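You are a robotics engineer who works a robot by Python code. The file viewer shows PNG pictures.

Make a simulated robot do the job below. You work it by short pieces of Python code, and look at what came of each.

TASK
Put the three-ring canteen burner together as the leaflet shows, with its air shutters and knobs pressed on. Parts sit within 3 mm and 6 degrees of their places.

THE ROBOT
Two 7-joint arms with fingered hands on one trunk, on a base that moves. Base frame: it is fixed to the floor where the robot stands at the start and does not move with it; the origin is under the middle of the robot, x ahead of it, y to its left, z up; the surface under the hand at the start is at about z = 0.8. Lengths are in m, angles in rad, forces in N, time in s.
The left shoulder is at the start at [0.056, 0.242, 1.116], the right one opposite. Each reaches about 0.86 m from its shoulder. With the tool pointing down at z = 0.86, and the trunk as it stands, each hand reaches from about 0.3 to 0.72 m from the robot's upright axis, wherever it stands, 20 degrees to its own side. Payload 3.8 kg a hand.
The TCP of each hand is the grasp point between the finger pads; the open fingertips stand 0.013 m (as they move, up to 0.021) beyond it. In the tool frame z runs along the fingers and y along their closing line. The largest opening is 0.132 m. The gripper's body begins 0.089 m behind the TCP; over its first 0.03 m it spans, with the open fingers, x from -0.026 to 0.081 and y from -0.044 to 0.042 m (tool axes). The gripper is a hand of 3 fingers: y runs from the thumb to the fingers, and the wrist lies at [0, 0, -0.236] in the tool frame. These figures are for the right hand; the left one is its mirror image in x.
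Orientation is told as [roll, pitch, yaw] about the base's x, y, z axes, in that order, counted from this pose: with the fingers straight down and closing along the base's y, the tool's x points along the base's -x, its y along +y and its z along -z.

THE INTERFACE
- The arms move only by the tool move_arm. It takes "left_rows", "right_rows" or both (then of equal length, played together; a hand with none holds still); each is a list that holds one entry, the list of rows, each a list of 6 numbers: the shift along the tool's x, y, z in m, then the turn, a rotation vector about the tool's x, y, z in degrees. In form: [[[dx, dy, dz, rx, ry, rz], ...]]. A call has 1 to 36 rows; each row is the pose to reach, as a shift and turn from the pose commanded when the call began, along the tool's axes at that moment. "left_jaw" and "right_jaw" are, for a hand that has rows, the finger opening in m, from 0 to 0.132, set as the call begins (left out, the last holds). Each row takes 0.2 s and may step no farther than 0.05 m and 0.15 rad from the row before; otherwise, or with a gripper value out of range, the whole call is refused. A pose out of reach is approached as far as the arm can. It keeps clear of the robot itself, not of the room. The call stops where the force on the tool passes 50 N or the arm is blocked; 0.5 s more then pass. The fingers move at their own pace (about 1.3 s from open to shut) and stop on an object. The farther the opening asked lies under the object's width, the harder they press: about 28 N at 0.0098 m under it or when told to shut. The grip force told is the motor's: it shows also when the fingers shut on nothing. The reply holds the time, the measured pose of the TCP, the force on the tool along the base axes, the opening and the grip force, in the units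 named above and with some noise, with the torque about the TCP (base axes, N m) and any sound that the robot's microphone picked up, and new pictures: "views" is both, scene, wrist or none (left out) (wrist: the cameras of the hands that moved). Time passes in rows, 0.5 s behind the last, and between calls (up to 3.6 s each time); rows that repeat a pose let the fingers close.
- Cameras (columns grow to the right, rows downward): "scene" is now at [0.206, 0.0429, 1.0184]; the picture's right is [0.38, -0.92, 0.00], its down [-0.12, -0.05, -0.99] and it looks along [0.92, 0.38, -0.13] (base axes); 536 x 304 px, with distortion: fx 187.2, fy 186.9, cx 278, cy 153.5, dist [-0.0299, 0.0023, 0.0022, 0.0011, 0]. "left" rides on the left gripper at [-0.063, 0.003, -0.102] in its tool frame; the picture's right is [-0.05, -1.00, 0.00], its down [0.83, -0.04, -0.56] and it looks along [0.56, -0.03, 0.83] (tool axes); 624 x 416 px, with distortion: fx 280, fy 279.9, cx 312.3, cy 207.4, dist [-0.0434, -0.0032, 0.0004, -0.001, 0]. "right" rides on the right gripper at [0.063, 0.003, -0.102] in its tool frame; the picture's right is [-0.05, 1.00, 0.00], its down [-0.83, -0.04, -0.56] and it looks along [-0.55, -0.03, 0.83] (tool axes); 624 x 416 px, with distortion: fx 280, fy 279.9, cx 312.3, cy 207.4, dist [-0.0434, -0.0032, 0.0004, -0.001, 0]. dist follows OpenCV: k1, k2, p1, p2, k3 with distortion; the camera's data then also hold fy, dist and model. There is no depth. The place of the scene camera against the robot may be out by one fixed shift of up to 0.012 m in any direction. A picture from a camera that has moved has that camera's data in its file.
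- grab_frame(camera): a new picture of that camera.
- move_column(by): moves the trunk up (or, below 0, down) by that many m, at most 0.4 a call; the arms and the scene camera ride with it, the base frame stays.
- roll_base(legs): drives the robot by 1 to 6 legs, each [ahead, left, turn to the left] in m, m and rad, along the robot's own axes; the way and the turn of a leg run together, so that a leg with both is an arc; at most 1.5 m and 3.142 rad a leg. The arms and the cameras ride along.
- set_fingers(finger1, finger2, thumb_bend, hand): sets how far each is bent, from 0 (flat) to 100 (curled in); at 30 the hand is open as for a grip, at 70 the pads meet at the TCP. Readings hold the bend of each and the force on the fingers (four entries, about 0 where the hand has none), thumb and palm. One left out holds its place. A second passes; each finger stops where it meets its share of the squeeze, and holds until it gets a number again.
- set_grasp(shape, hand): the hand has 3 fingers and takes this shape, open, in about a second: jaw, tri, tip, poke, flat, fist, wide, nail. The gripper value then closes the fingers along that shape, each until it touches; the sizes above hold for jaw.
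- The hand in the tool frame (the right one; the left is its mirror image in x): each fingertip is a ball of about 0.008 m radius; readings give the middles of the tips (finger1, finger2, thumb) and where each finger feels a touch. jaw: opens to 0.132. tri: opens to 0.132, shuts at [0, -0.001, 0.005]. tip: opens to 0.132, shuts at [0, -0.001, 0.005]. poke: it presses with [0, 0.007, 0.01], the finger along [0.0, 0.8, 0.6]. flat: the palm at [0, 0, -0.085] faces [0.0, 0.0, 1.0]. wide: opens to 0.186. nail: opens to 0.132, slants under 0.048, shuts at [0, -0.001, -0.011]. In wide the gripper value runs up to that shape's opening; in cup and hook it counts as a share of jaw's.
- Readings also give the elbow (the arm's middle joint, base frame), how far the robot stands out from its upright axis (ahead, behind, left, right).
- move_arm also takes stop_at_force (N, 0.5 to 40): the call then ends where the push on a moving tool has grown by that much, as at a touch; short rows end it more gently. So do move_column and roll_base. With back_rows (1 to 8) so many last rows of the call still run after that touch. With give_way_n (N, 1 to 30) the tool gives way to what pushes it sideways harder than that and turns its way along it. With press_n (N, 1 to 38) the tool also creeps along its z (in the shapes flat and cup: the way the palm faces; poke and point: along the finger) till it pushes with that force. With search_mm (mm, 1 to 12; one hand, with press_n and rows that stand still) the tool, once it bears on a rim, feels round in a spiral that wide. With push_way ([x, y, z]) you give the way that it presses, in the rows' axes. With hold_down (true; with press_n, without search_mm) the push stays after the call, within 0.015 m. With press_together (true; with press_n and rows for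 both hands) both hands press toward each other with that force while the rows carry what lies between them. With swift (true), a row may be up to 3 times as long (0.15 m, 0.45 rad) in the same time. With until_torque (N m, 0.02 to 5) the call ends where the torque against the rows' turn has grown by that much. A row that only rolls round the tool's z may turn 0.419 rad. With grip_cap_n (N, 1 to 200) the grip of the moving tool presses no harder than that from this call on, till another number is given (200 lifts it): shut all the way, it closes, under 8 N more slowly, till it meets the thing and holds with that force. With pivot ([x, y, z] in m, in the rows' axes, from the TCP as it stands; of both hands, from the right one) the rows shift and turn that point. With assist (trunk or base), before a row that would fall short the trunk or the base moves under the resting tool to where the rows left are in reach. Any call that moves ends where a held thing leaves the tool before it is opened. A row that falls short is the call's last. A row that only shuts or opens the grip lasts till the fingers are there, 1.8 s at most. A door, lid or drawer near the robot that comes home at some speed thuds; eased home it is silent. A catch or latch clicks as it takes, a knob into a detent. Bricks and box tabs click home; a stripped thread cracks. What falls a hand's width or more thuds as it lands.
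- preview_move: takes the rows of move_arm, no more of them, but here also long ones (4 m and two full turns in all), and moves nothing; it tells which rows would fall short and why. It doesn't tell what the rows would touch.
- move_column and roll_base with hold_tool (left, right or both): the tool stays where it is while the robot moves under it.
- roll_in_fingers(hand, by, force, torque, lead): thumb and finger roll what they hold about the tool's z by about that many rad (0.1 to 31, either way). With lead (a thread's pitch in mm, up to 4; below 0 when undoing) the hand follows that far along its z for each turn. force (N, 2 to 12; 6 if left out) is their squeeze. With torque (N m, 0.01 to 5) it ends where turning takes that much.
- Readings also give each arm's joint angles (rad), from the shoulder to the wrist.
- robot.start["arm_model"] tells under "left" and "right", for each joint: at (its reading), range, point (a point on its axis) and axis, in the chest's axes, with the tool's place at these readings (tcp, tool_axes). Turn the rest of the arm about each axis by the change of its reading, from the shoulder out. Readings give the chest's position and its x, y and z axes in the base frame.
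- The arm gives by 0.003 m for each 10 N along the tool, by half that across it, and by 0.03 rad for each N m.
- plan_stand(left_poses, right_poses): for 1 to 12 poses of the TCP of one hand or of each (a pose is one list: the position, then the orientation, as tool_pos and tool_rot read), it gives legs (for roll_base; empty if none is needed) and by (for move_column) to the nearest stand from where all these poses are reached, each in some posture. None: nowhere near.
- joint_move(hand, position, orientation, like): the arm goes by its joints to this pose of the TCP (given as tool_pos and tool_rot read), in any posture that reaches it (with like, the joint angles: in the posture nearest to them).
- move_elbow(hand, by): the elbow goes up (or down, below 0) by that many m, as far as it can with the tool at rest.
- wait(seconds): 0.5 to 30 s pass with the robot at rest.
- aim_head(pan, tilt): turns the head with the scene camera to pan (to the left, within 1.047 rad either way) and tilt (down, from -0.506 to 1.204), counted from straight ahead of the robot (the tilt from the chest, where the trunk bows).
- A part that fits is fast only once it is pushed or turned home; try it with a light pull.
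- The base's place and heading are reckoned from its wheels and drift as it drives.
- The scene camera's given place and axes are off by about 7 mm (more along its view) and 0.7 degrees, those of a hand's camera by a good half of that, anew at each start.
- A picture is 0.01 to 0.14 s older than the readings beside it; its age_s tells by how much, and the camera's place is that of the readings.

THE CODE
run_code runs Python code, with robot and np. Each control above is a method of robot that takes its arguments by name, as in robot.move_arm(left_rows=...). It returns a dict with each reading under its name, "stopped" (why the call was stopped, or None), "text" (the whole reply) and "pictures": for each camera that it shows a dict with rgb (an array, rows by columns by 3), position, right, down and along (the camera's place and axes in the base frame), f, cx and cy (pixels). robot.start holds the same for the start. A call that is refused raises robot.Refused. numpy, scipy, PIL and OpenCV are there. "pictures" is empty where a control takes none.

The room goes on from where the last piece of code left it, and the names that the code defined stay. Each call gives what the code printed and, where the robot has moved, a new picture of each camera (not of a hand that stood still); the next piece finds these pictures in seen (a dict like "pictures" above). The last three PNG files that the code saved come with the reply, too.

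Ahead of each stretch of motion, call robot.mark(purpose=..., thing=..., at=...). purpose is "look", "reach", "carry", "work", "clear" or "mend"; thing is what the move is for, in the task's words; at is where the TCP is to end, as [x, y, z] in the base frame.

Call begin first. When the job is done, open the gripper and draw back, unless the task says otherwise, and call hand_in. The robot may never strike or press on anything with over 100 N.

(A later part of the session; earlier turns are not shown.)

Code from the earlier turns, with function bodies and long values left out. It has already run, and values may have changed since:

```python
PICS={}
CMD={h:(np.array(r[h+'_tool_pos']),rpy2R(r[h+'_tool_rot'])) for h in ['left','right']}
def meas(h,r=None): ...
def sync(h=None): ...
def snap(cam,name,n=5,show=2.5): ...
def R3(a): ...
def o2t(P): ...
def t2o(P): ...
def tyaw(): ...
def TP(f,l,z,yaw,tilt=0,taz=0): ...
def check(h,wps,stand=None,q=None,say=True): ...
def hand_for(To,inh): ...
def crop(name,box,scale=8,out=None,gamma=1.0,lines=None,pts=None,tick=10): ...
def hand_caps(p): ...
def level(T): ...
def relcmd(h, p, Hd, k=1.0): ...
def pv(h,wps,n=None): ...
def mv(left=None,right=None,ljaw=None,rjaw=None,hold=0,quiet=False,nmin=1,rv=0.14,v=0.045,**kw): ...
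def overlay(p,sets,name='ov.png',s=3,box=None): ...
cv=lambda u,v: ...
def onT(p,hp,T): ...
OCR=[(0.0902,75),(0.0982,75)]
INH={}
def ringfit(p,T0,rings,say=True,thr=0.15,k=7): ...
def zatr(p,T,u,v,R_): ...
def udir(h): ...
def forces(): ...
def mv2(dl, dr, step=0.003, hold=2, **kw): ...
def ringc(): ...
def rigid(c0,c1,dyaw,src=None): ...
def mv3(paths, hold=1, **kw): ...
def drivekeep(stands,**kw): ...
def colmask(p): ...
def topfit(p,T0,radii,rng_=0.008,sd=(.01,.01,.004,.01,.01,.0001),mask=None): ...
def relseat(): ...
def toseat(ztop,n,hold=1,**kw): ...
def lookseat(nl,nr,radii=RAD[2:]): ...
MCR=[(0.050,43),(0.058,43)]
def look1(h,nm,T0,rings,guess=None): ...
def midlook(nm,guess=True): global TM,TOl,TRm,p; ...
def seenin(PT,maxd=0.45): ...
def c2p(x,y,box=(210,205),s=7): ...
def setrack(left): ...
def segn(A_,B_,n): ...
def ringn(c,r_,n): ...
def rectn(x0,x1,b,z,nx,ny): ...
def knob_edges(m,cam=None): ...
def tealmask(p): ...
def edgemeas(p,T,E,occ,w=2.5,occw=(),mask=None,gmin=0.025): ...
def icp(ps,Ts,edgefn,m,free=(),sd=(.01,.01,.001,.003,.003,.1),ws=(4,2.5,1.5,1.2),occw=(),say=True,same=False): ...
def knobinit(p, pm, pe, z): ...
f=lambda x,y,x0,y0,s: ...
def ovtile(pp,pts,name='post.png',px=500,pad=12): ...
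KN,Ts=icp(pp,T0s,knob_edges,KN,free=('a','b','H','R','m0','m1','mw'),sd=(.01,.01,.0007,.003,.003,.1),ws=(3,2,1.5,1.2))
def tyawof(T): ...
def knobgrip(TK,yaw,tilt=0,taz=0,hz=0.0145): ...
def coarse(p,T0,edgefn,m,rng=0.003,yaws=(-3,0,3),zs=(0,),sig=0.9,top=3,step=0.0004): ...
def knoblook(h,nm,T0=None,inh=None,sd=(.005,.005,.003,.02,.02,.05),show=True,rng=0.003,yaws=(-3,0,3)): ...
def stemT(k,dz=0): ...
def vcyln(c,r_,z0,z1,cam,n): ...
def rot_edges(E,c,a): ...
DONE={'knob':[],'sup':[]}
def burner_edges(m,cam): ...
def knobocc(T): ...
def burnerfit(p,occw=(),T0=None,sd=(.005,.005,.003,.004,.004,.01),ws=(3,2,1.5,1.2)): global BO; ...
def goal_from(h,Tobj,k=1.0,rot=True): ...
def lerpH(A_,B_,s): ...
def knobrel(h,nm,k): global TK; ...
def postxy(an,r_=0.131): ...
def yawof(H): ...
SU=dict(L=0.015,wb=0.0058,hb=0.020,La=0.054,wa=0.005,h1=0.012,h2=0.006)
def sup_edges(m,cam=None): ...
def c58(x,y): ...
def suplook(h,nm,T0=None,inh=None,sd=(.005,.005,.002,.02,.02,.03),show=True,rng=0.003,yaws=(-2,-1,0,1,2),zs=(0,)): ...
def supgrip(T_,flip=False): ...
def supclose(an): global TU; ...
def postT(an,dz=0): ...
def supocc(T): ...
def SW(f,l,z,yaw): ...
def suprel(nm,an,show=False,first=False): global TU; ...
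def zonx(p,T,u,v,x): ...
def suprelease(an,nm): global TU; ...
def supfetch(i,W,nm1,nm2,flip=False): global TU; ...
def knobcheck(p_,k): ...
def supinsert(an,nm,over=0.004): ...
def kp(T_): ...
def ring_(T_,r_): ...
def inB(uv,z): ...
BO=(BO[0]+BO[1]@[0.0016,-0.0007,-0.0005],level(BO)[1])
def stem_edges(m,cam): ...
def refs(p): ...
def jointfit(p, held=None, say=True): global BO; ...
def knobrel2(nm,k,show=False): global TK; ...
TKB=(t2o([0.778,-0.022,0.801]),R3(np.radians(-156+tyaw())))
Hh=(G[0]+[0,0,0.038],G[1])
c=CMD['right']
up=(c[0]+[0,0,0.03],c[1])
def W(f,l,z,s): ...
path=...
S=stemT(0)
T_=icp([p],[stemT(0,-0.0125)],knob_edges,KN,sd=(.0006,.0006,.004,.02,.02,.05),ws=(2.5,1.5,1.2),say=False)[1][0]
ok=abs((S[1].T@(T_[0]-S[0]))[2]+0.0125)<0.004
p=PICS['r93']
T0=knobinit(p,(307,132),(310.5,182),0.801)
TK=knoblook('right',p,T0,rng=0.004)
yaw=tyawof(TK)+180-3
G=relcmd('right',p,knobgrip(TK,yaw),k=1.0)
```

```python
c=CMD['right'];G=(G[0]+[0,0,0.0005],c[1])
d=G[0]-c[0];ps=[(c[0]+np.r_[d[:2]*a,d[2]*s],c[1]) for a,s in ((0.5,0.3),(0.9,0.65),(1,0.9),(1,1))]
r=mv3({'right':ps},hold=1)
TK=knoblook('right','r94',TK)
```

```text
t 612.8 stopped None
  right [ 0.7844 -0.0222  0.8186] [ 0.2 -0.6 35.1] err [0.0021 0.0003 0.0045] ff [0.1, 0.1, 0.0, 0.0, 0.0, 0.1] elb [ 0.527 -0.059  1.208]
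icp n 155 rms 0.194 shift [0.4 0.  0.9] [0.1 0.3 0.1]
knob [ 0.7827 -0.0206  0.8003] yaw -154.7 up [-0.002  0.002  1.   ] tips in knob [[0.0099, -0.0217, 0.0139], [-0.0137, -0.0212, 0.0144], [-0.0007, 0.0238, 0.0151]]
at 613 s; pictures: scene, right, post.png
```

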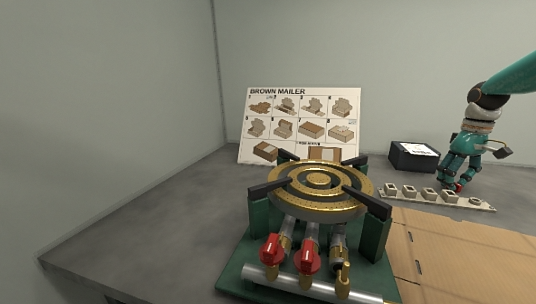

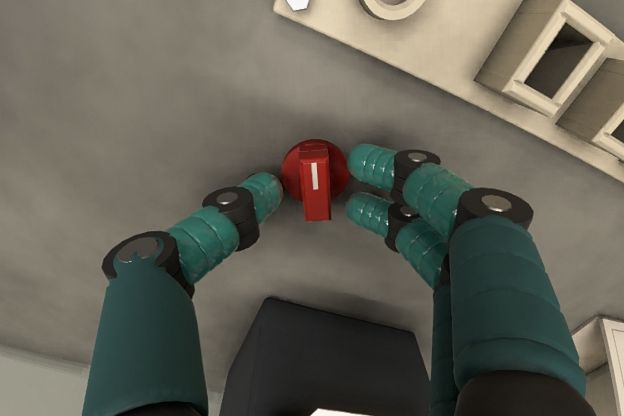

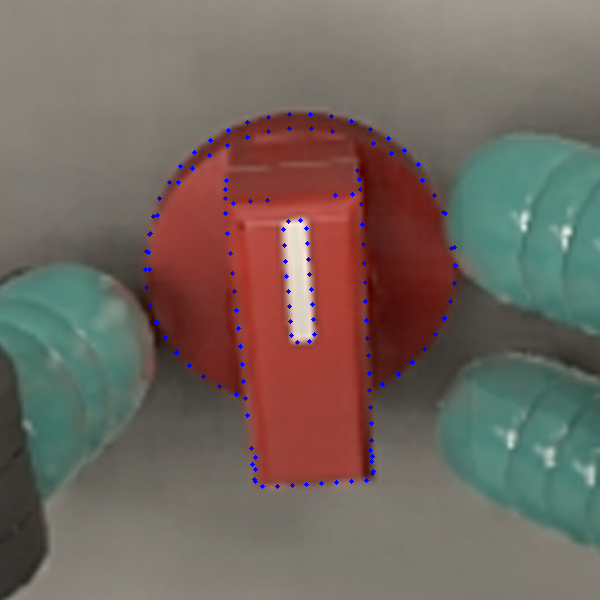

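```python
c=CMD['right'];G=(c[0]+level(TK)[1]@[0.001,-0.0005,0],c[1])
r=mv3({'right':[G]*6},hold=0,right_jaw=0.0,grip_cap_n=22)
TK=knoblook('right','r95',TK)
CMD['right']=(CMD['right'][0]+[0.0005,0.001,0.005],CMD['right'][1])
print('err',(meas('right')[0]-CMD['right'][0]).round(4))
Hs=hand_for(level(stemT(-1,0.016)),INH['right']);print(o2t(Hs[0]),tyawof(Hs))
c=CMD['right']
def W(f,l,z,s): return (t2o([f,l,z]),lerpH(c,Hs,s)[1])
path=[(c[0]+[0,0,0.025],c[1],0.02),W(0.755,-0.005,0.895,0.08),W(0.60,0.10,0.94,0.45),W(0.45,0.225,0.955,0.85),W(0.392,0.295,0.945,0.98),(Hs[0],Hs[1],0.02)]
check('right',[w[:2] for w in path]+[(Hs[0]+[0,0,-0.034],Hs[1])])
print(pv('right',[w[:2] for w in path]+[(Hs[0]+[0,0,-0.034],Hs[1])])['text'][:900])
```

```text
t 614.3 stopped None
  right [ 0.7837 -0.0224  0.8203] [ 0.1 -0.6 35.1] err [0.0025 0.     0.0062] ff [9.3, 8.8, 0.1, 0.0, 19.4, 0.0] elb [ 0.526 -0.062  1.211]
icp n 111 rms 0.213 shift [-0.7 -0.3 -1.1] [-1.7  0.2 -1.2]
knob [ 0.7833 -0.0179  0.7992] yaw -152.9 up [ 0.013 -0.023  1.   ] tips in knob [[0.0126, -0.0112, 0.014], [-0.012, -0.011, 0.0153], [0.0014, 0.0116, 0.0173]]
err [ 0.002  -0.001   0.0012]
[0.38744237 0.30932897 0.92938672] -182.90290105739263
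right err max 0.0000/0.000 end 0.0000 q [ 1.05  1.24 -1.09  2.43  1.37 -1.53  0.78] elbowT [0.562 0.073 1.155] {'labelbox': (0.059, 'f-1'), 'rack': (0.033, 'f+0')}
every row is in reach
right fingertips at the last pose, as now bent (base frame): [[0.301, 0.394, 0.891], [0.324, 0.398, 0.892], [0.316, 0.374, 0.894]]
at 614 s; pictures: scene, right, post.png
```

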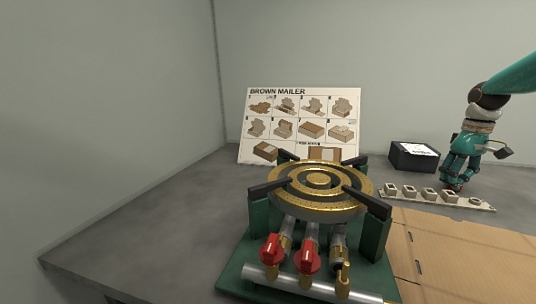

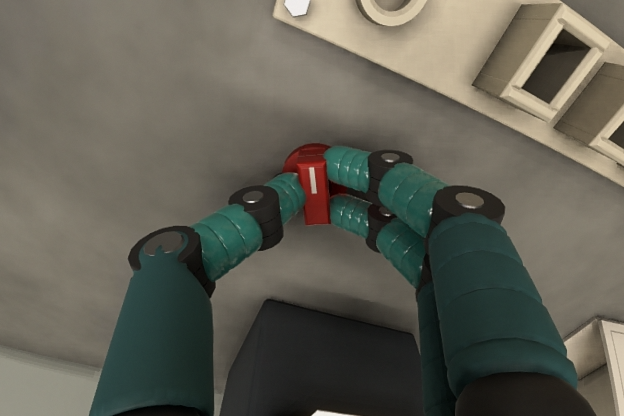

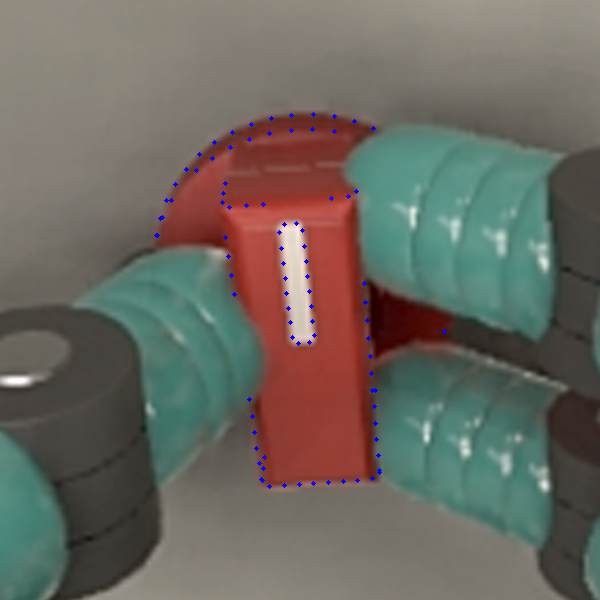

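```python
robot.mark(purpose='carry',thing='knob',at=list(map(float,Hs[0]+[0,0,-0.028])))
r=mv(right=path,hold=1)
p=snap('right','r96',n=4,show=0)
TK=knoblook('right',p,inh=INH['right'],rng=0.002,sd=(.003,.003,.002,.04,.03,.04));jointfit(p,TK);S=stemT(-1)
print('>> knob in stem frame',(S[1].T@(TK[0]-S[0])).round(4),'tilt',(S[1].T@TK[1][:,2]).round(3)[:2],'yaw %.1f'%((tyawof(TK)-tyawof(S)+180)%360-180))
overlay(p,[(jointfit.pts,(0,0,255)),(ring_(stemT(-1,-0.0245),0.0036),(255,0,0)),(kp(stemT(1,-0.0128)),(0,255,0)),(kp(stemT(0,-0.0128)),(0,255,0))],s=4,box=(180,70,560,260))
```

```text
t 619.3 stopped: None | base [-0.008, 0.2376, 1.087] chest [-0.0191, 0.2207, 1.1846]
right pos [0.3145, 0.3832, 0.931] rot [-0.7 -0.7  8.1] F [0.3, -0.6, 0.5] M [0.03, -0.02, 0.0] w 0.0103 g 22.5 q [0.885, 1.157, -0.731, 2.456, 1.436, -1.777, 0.763] elb [0.5254, 0.1833, 1.1156]
  >> right_touch: [[0.0109, 0.0059, 0.0048], [-0.0116, 0.0073, 0.0051], [0.0001, -0.0066, 0.0043]]
  >> right joints allow a turn about the tool's z of: [2.269, -3.665]
  T [0.388  0.3073 0.931 ] err [ 0.0009 -0.0018  0.0016] elbowT [0.557 0.071 1.116] ff [9.5, 8.7, 0.1, 0.0, 19.3, 0.0]
icp n 104 rms 0.205 shift [ 0.3 -0.4 -0. ] [-1.1  0.  -0.7]
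knob [0.3899 0.3105 0.9111] yaw -180.7 up [ 0.    -0.029  1.   ] tips in knob [[0.0127, -0.0114, 0.0152], [-0.0118, -0.0111, 0.0151], [0.0013, 0.0117, 0.0175]]
burner [0.5749 0.3529 0.8168] 0.06 [0.003 0.    1.   ] cap off [ 0.0003 -0.0003] n 114 0 rms 0.22
>> knob in stem frame [-0.0007 -0.0018  0.0184] tilt [0.008 0.028] yaw -0.7
at 619 s; pictures: scene, right, post.png, ov.png
```

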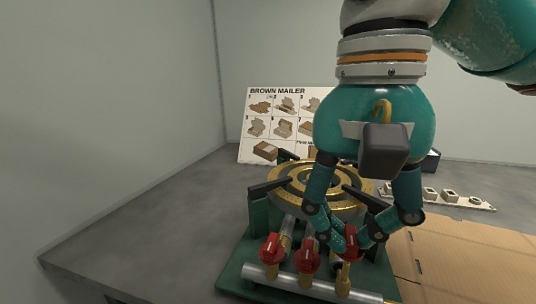

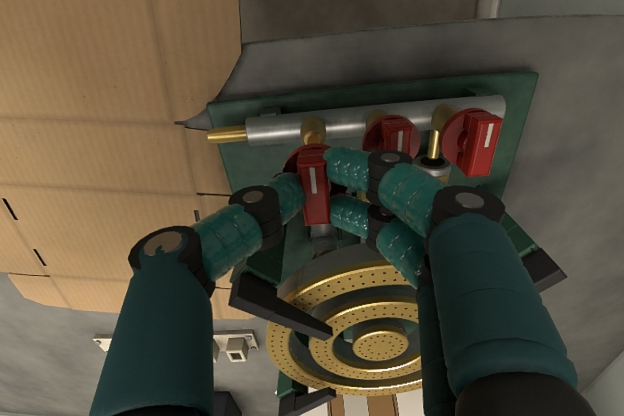

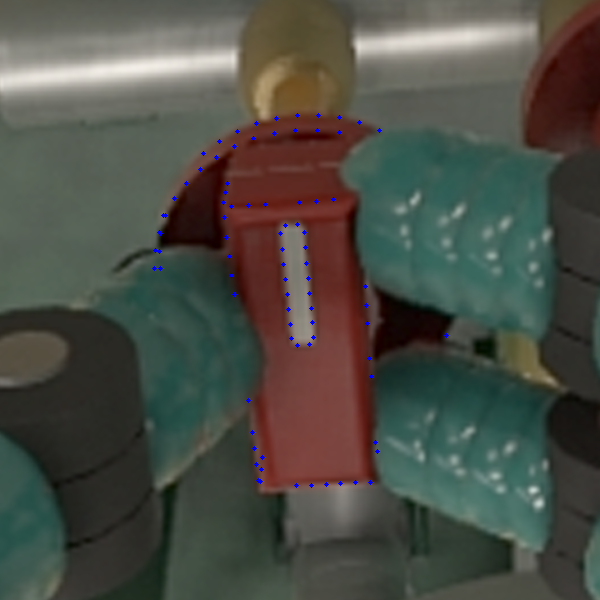

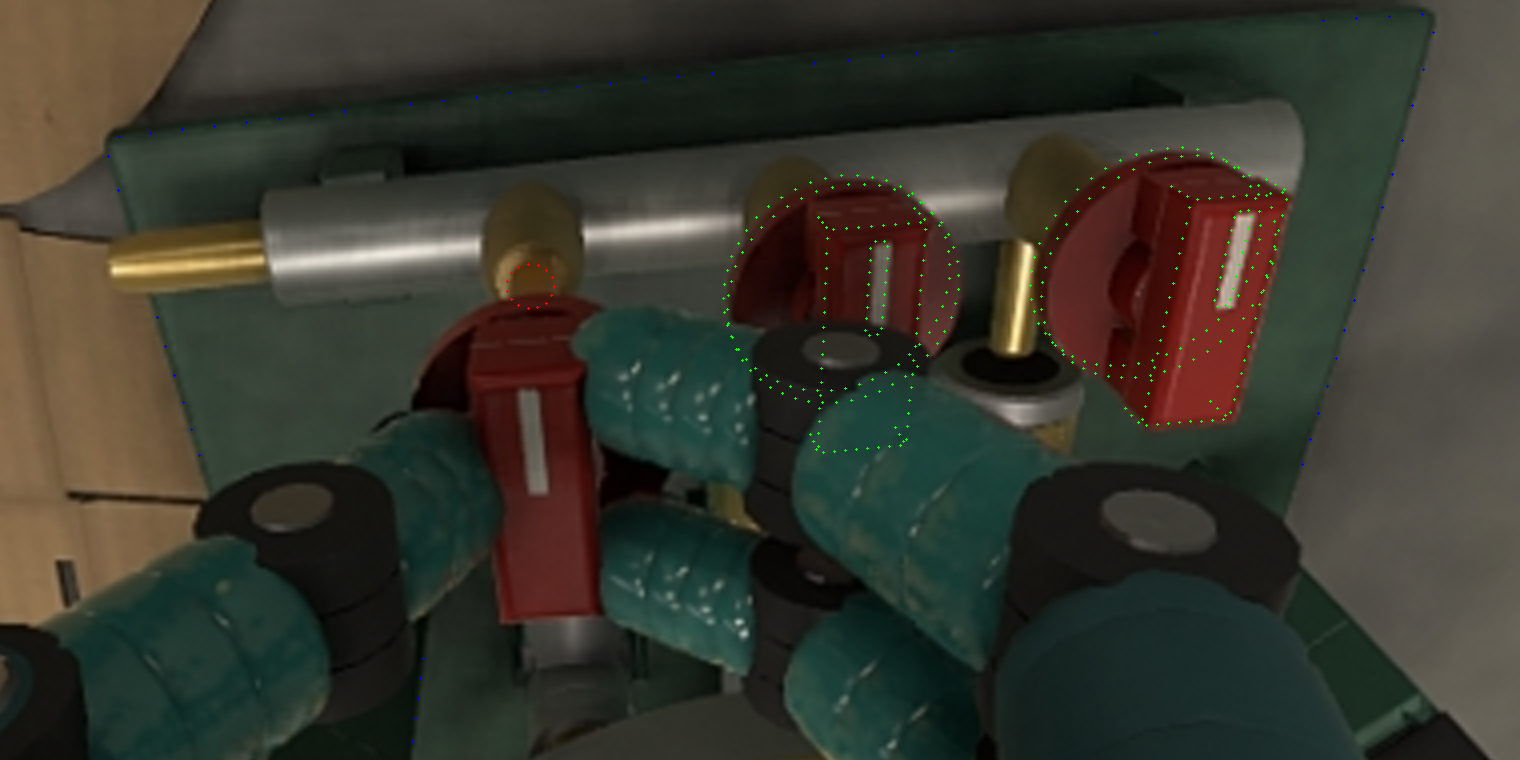

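```python
G=goal_from('right',level(stemT(-1,0.0015)),k=0.7);c=CMD['right'];print((G[0]-c[0]).round(4))
r=mv3({'right':[lerpH(c,G,s) for s in (0.5,0.85,1.0)]},hold=1)
knobrel2('r97',-1,True)
```

```text
[-0.     -0.0011 -0.0165]
t 620.1 stopped None
  right [0.3877 0.3076 0.9129] [-1.7 -0.5  8.7] err [ 0.0007 -0.0005 -0.    ] ff [9.1, 8.7, 0.0, 0.0, 19.0, 0.0] elb [0.554 0.073 1.104]
icp n 108 rms 0.204 shift [ 0.  -0.1 -0. ] [-0.1  0.2  1.3]
knob [0.3902 0.3101 0.895 ] yaw -178.9 up [-0.002 -0.011  1.   ] tips in knob [[0.0124, -0.0116, 0.0153], [-0.0121, -0.0107, 0.0151], [0.001, 0.0129, 0.0175]]
burner [0.575  0.3526 0.8176] 0.13 [ 0.0017 -0.0013  1.    ] cap off [ 0.0006 -0.0005] n 114 0 rms 0.28
>> knob in stem frame [-0.001  -0.002   0.0018] tilt [0.006 0.009] yaw 1.0
at 620 s; pictures: scene, right, post.png
```

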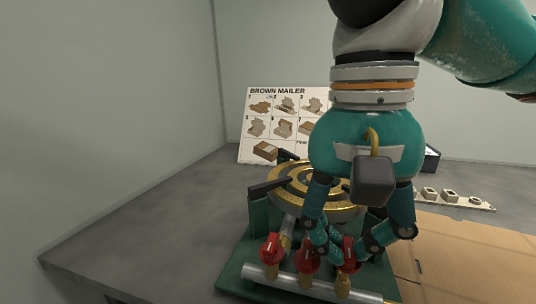

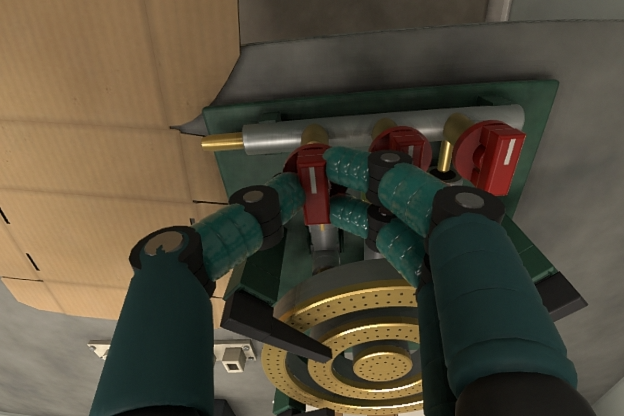

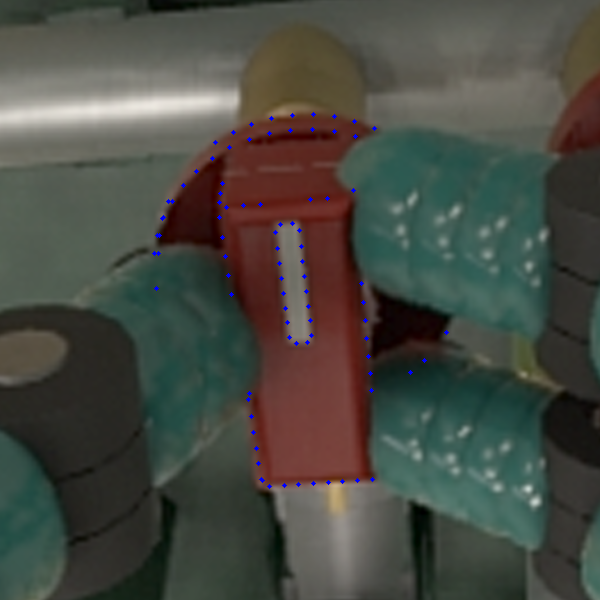

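```python
c=CMD['right'];d=level(stemT(-1))[1]@[0.0007,0.0022,0];Rz=R3(np.radians(-0.7))@c[1]
robot.mark(purpose='work',thing='knob',at=list(map(float,meas('right')[0]+d+[0,0,-0.0147])))
ps=[(c[0]+d+[0,0,-z],Rz) for z in (0.0003,0.0015,0.004,0.007,0.010,0.013,0.016,0.018,0.020)]
r=mv3({'right':ps},hold=1,stop_at_force=10);print([l for l in r['text'].split('\n') if l.startswith(('heard','right_wrist','right_mean','right_width','right_moment'))])
if r['stopped']: sync('right')
knobrel2('r98',-1,True)
```

```text
t 622.7 stopped stopped in row 10 (right hand): the force on the tool changed by as much as was asked; the commanded pose now lies on the row's line, as far along as the tool got
!! CMD stale
  right [0.3871 0.3074 0.8985] [-1.8 -0.5  8.2] err [ 0.0001 -0.0008 -0.0144] ff [10.3, 9.3, 0.0, 0.0, 20.9, 0.0] elb [0.551 0.066 1.095]
['right_wrist_force: [0.7, 1.2, 2.3]', 'right_moment: [-0.02, 0.02, 0.02]', 'right_width: 0.0099', 'heard: snap']
icp n 113 rms 0.203 shift [ 0.4 -0.2  0.2] [-0.2 -0.1 -0.1]
knob [0.3897 0.3082 0.8793] yaw -179.4 up [-0.    -0.014  1.   ] tips in knob [[0.0125, -0.0114, 0.015], [-0.012, -0.0106, 0.0149], [0.002, 0.0114, 0.0169]]
burner [0.5746 0.3521 0.8168] 0.05 [-0.0015 -0.0012  1.    ] cap off [ 0.0005 -0.0004] n 113 0 rms 0.19
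>> knob in stem frame [-0.0011 -0.0004 -0.0126] tilt [0.001 0.013] yaw 0.5
at 623 s; pictures: scene, right, post.png
```

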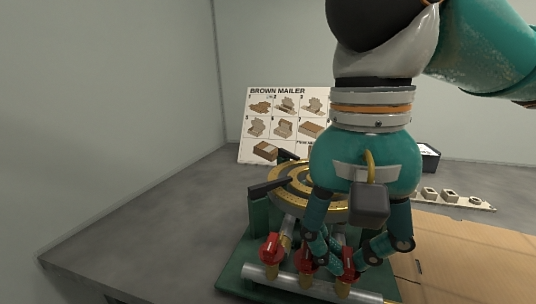

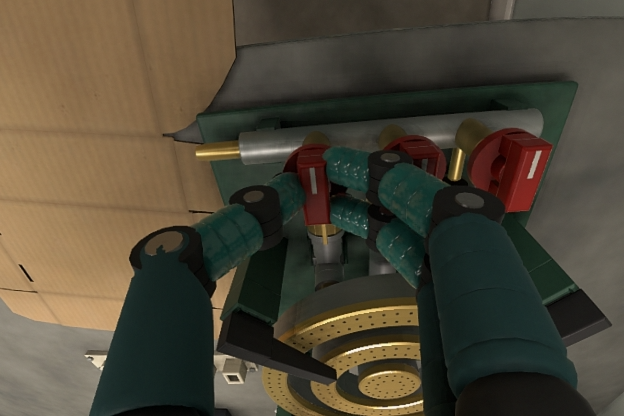

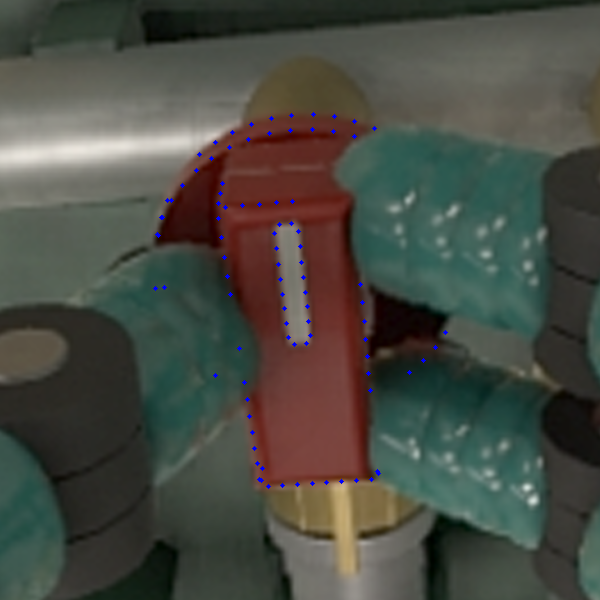

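```python
DONE['knob'].append(-1)
c=CMD['right'];P1=TP(0.385,0.30,0.985,2);P2=TP(0.40,0.245,1.04,18)
check('right',[(c[0]+[0,0,0.03],c[1]),P1,P2]);print(pv('right',[(c[0]+[0,0,0.03],c[1]),P1,P2])['text'][:200])
robot.mark(purpose='clear',thing='knob',at=list(map(float,P2[0])))
r=mv3({'right':[(c[0]+[0,0,z],c[1]) for z in (0,0.0005,0.003,0.013,0.032)]},hold=0,right_jaw=0.022)
p=snap('right','r99',n=4,show=0);jointfit(p)
for k in (1,0,-1): knobcheck(p,k)
r=mv(right=[P1,P2],rjaw=0.10,hold=1)
p=snap('right','r100',n=6,show=2.2)
```

```text
right err max 0.0045/0.011 end 0.0045 q [ 0.8   1.27 -0.16  2.51  1.9  -2.01  0.39] elbowT [0.554 0.027 1.143] {}
right hand would fall short: row 3, 4 (row 3: joint 4, 6 at its end (1 is at the shoulder); short by 0.012 m and 0.052 rad; another posture of the arm reaches the last pose; with assist the robot look
t 625.6 stopped None
  right [0.3894 0.3066 0.934 ] [-1.1 -0.7  8.2] err [ 0.0024 -0.0004  0.0035] ff [0.0, 0.1, 0.0, 0.0, 0.0, 0.0] elb [0.558 0.071 1.123]
burner [0.5746 0.3526 0.8174] 0.06 [ 6.e-04 -5.e-04  1.e+00] cap off [ 0.0004 -0.0003] n 112 0 rms 0.20
knob 1 in stem frame [-0.0003  0.     -0.012 ] tilt [ 0.005 -0.02 ] yaw 1.5
knob 0 in stem frame [-0.0004 -0.0004 -0.0122] tilt [0.01  0.006] yaw -0.2
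knob -1 in stem frame [-0.0003 -0.0002 -0.0119] tilt [ 0.008 -0.005] yaw -0.2
!! resync right short of the last row by [-0.0107  0.029  -0.0254]
t 627.0 stopped: None | base [-0.0081, 0.2376, 1.087] chest [-0.0191, 0.2207, 1.1847]
right pos [0.3275, 0.3533, 1.0146] rot [ 0.3 -0.3 20.2] F [-0.2, -0.1, -0.1] M [0.05, 0.02, 0.02] w 0.0969 g 0.0 q [0.848, 1.164, -0.311, 2.512, 1.749, -2.0, 0.588] elb [0.5235, 0.1744, 1.1215]
  >> right hand out of reach, approached as far as the arm can: row 3 (row 3: joint 4, 6 at its end (1 is at the shoulder); short by 0.007 m and 0.035 rad)
  >> right joints allow a turn about the tool's z of: [2.443, -3.491]
  T [0.395  0.2755 1.0146] err [0. 0. 0.] elbowT [0.553 0.062 1.121] ff [0.0, 0.0, 0.0, 0.0, 0.1, 0.0]
at 627 s; pictures: scene, right, r100.png
```

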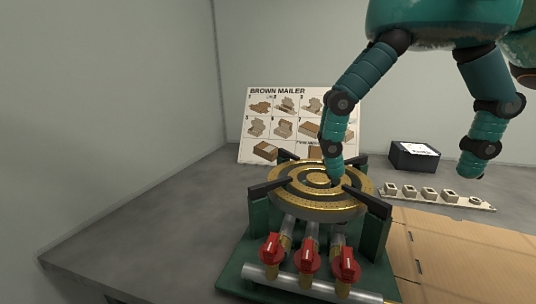

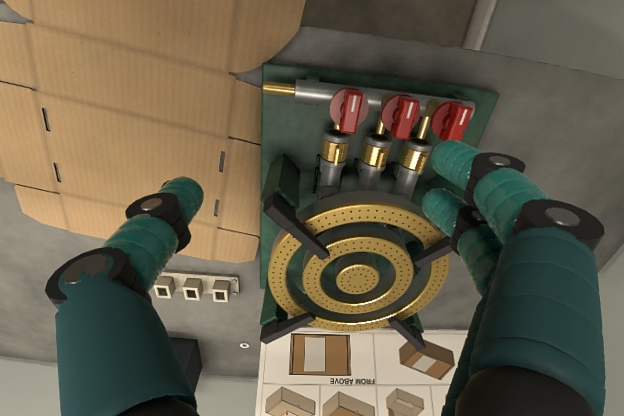

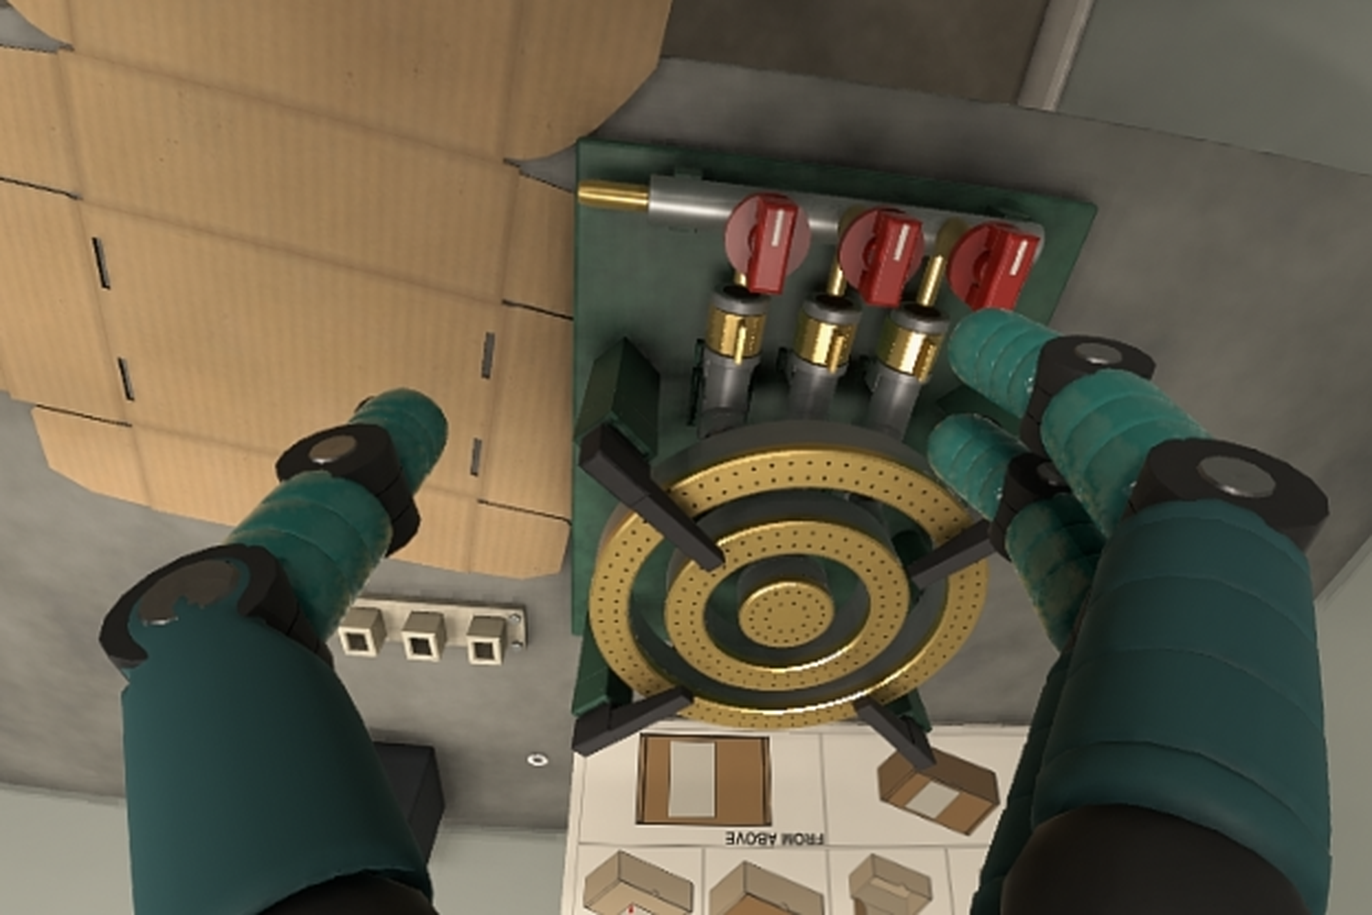

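```python
import os,glob
p=PICS['r100'];jointfit(p)
for k in (1,0,-1): knobcheck(p,k)
for nm,RG in (('outer',OCR),('mid',MCR)):
    T_=ringfit(p,(BO[0]+[0,0,0.0815],np.eye(3)),RG,say=False);print(nm,(BO[1].T@(T_[0]-BO[0])).round(4),(BO[1].T@T_[1][:,2]).round(3))
pts=[]
for an in (45,135,225,315):
    S=postT(an);T_=icp([p],[S],sup_edges,SU,sd=(.002,.002,.002,.03,.03,.03),ws=(2.5,1.5,1.2,1.2),occw=hand_caps(p),say=False)[1][0];pts.append(icp.pts[0])
    print(an,(S[1].T@(T_[0]-S[0])).round(4),(S[1].T@T_[1][:,2]).round(3)[:2],'yaw %.1f'%((tyawof(T_)-tyawof(S)+180)%360-180),len(icp.pts[0]))
crop('r100',(250,55,505,360),scale=4.5,out='c1',gamma=0.75)
print(sorted([(int(os.path.getmtime(f))%100000,f) for f in glob.glob('*.png')])[:80]);print(os.getcwd());print(list(PICS)[:40])
```

```text
burner [0.574  0.3531 0.8164] -0.03 [0.0021 0.0012 1.    ] cap off [ 0.0004 -0.0003] n 184 0 rms 0.25
knob 1 in stem frame [-0.0006 -0.0003 -0.0125] tilt [ 0.011 -0.005] yaw 1.6
knob 0 in stem frame [-0.0006 -0.0003 -0.0125] tilt [ 0.011 -0.002] yaw 1.6
knob -1 in stem frame [-0.0011 -0.0005 -0.0137] tilt [0.017 0.004] yaw 0.7
outer [ 0.0009 -0.0002  0.0811] [-0.005 -0.002  1.   ]
mid [ 0.0002 -0.001   0.0815] [-0.005  0.     1.   ]
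45 [-0.0006 -0.0004  0.0002] [0.003 0.018] yaw 0.1 122
135 [ 0.0004 -0.0002  0.    ] [ 0.006 -0.   ] yaw -0.8 34
225 [ 0.0017 -0.0002 -0.0005] [ 0.035 -0.022] yaw 1.0 128
315 [-0.0003  0.0004  0.0001] [ 0.003 -0.003] yaw -0.2 125
[(23055, 'h_r.png'), (23059, 'h_c.png'), (23062, 'h_l.png'), (23066, 'r0.png'), (23181, 'lf1.png'), (23194, 'lf1a.png'), (23195, 'lf1b.png'), (23202, 'lf2.png'), (23212, 'lf2a.png'), (23212, 'lf2b.png'), (23213, 'lf2c.png'), (23228, 'lf1c.png'), (23229, 'lf1d.png'), (23229, 'lf2d.png'), (23302, 'l0.png'), (23423, 'l1.png'), (23427, 'r1.png'), (23434, 'l2.png'), (23771, 'h_d.png'), (24214, 's1.png'), (24216, 'l6.png'), (24259, 'l7.png'), (24282, 'l8.png'), (24348, 'c3.png'), (24507, 'l9.png'), (24620, 'l11.png'), (24641, 'l12.png'), (24661, 'l13.png'), (24788, 'r6.png'), (25226, 's2.png'), (25586, 'c2.png'), (25711, 'l21.png'), (25849, 'l22.png'), (26120, 'sh1.png'), (26120, 'sh2.png'), (26120, 'sh3.png'), (26164, 'shfit.png'), (26250, 'l29.png'), (26459, 'l35.png'), (26978, 's9.png'), (26983, 'r22.png'), (27026, 'r23.png'), (27143, 'l44.png'), (27912, 'o1.png'), (27913, 'o2.png'), (27926, 'cur3.png'), (28760, 'cur.png'), (28760, 'cur2.png'), (28869, 'o3.png'), (29412, 'l69.png'), (29450, 'l70.png'), (29462, 'l71.png'), (29543, 'l72.png'), (29598, 'l73.png'), (29644, 'l74.png'), (29679, 'l75.png'), (29700, 'l76.png'), (29763, 'l78.png'), (29920, 'c.png'), (30269, 'l80.png'), (30331, 'l83.png'), (30365, 'l84.png'), (30471, 'l87.png'), (30579, 'l88.png'), (30704, 'l89.png'), (30740, 'l91.png'), (30977, 'l96.png'), (31155, 'l97.png'), (31174, 'l98.png'), (31185, 'b.png'), (31521, 'l99.png'), (31546, 'l100.png'), (31593, 'l102.png'), (31718, 'a.png'), (31747, 'l103.png'), (31951, 'l104.png'), (31970, 'l105.png'), (32000, 'l106.png'), (32049, 'l107.png'),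 (32080, 'l108.png')]
/workdir/runs/start0
['start_scene', 'start_left', 'start_right', 'h_r', 'h_c', 'h_l', 'r0', 'lf1', 'lf2', 'l0', 'l1', 'r1', 'l2', 'r2', 'h_d', 'l3', 'l4', 'r3', 'l5', 'r4', 's1', 'l6', 'l7', 'l8', 'l9', 'l9b', 'l10', 'l11', 'l12', 'l13', 'l14', 'r5', 'l15', 'r6', 'r7', 'r7b', 'r8', 'r9', 'r10', 'r11']
at 627 s; pictures: c1.png
```

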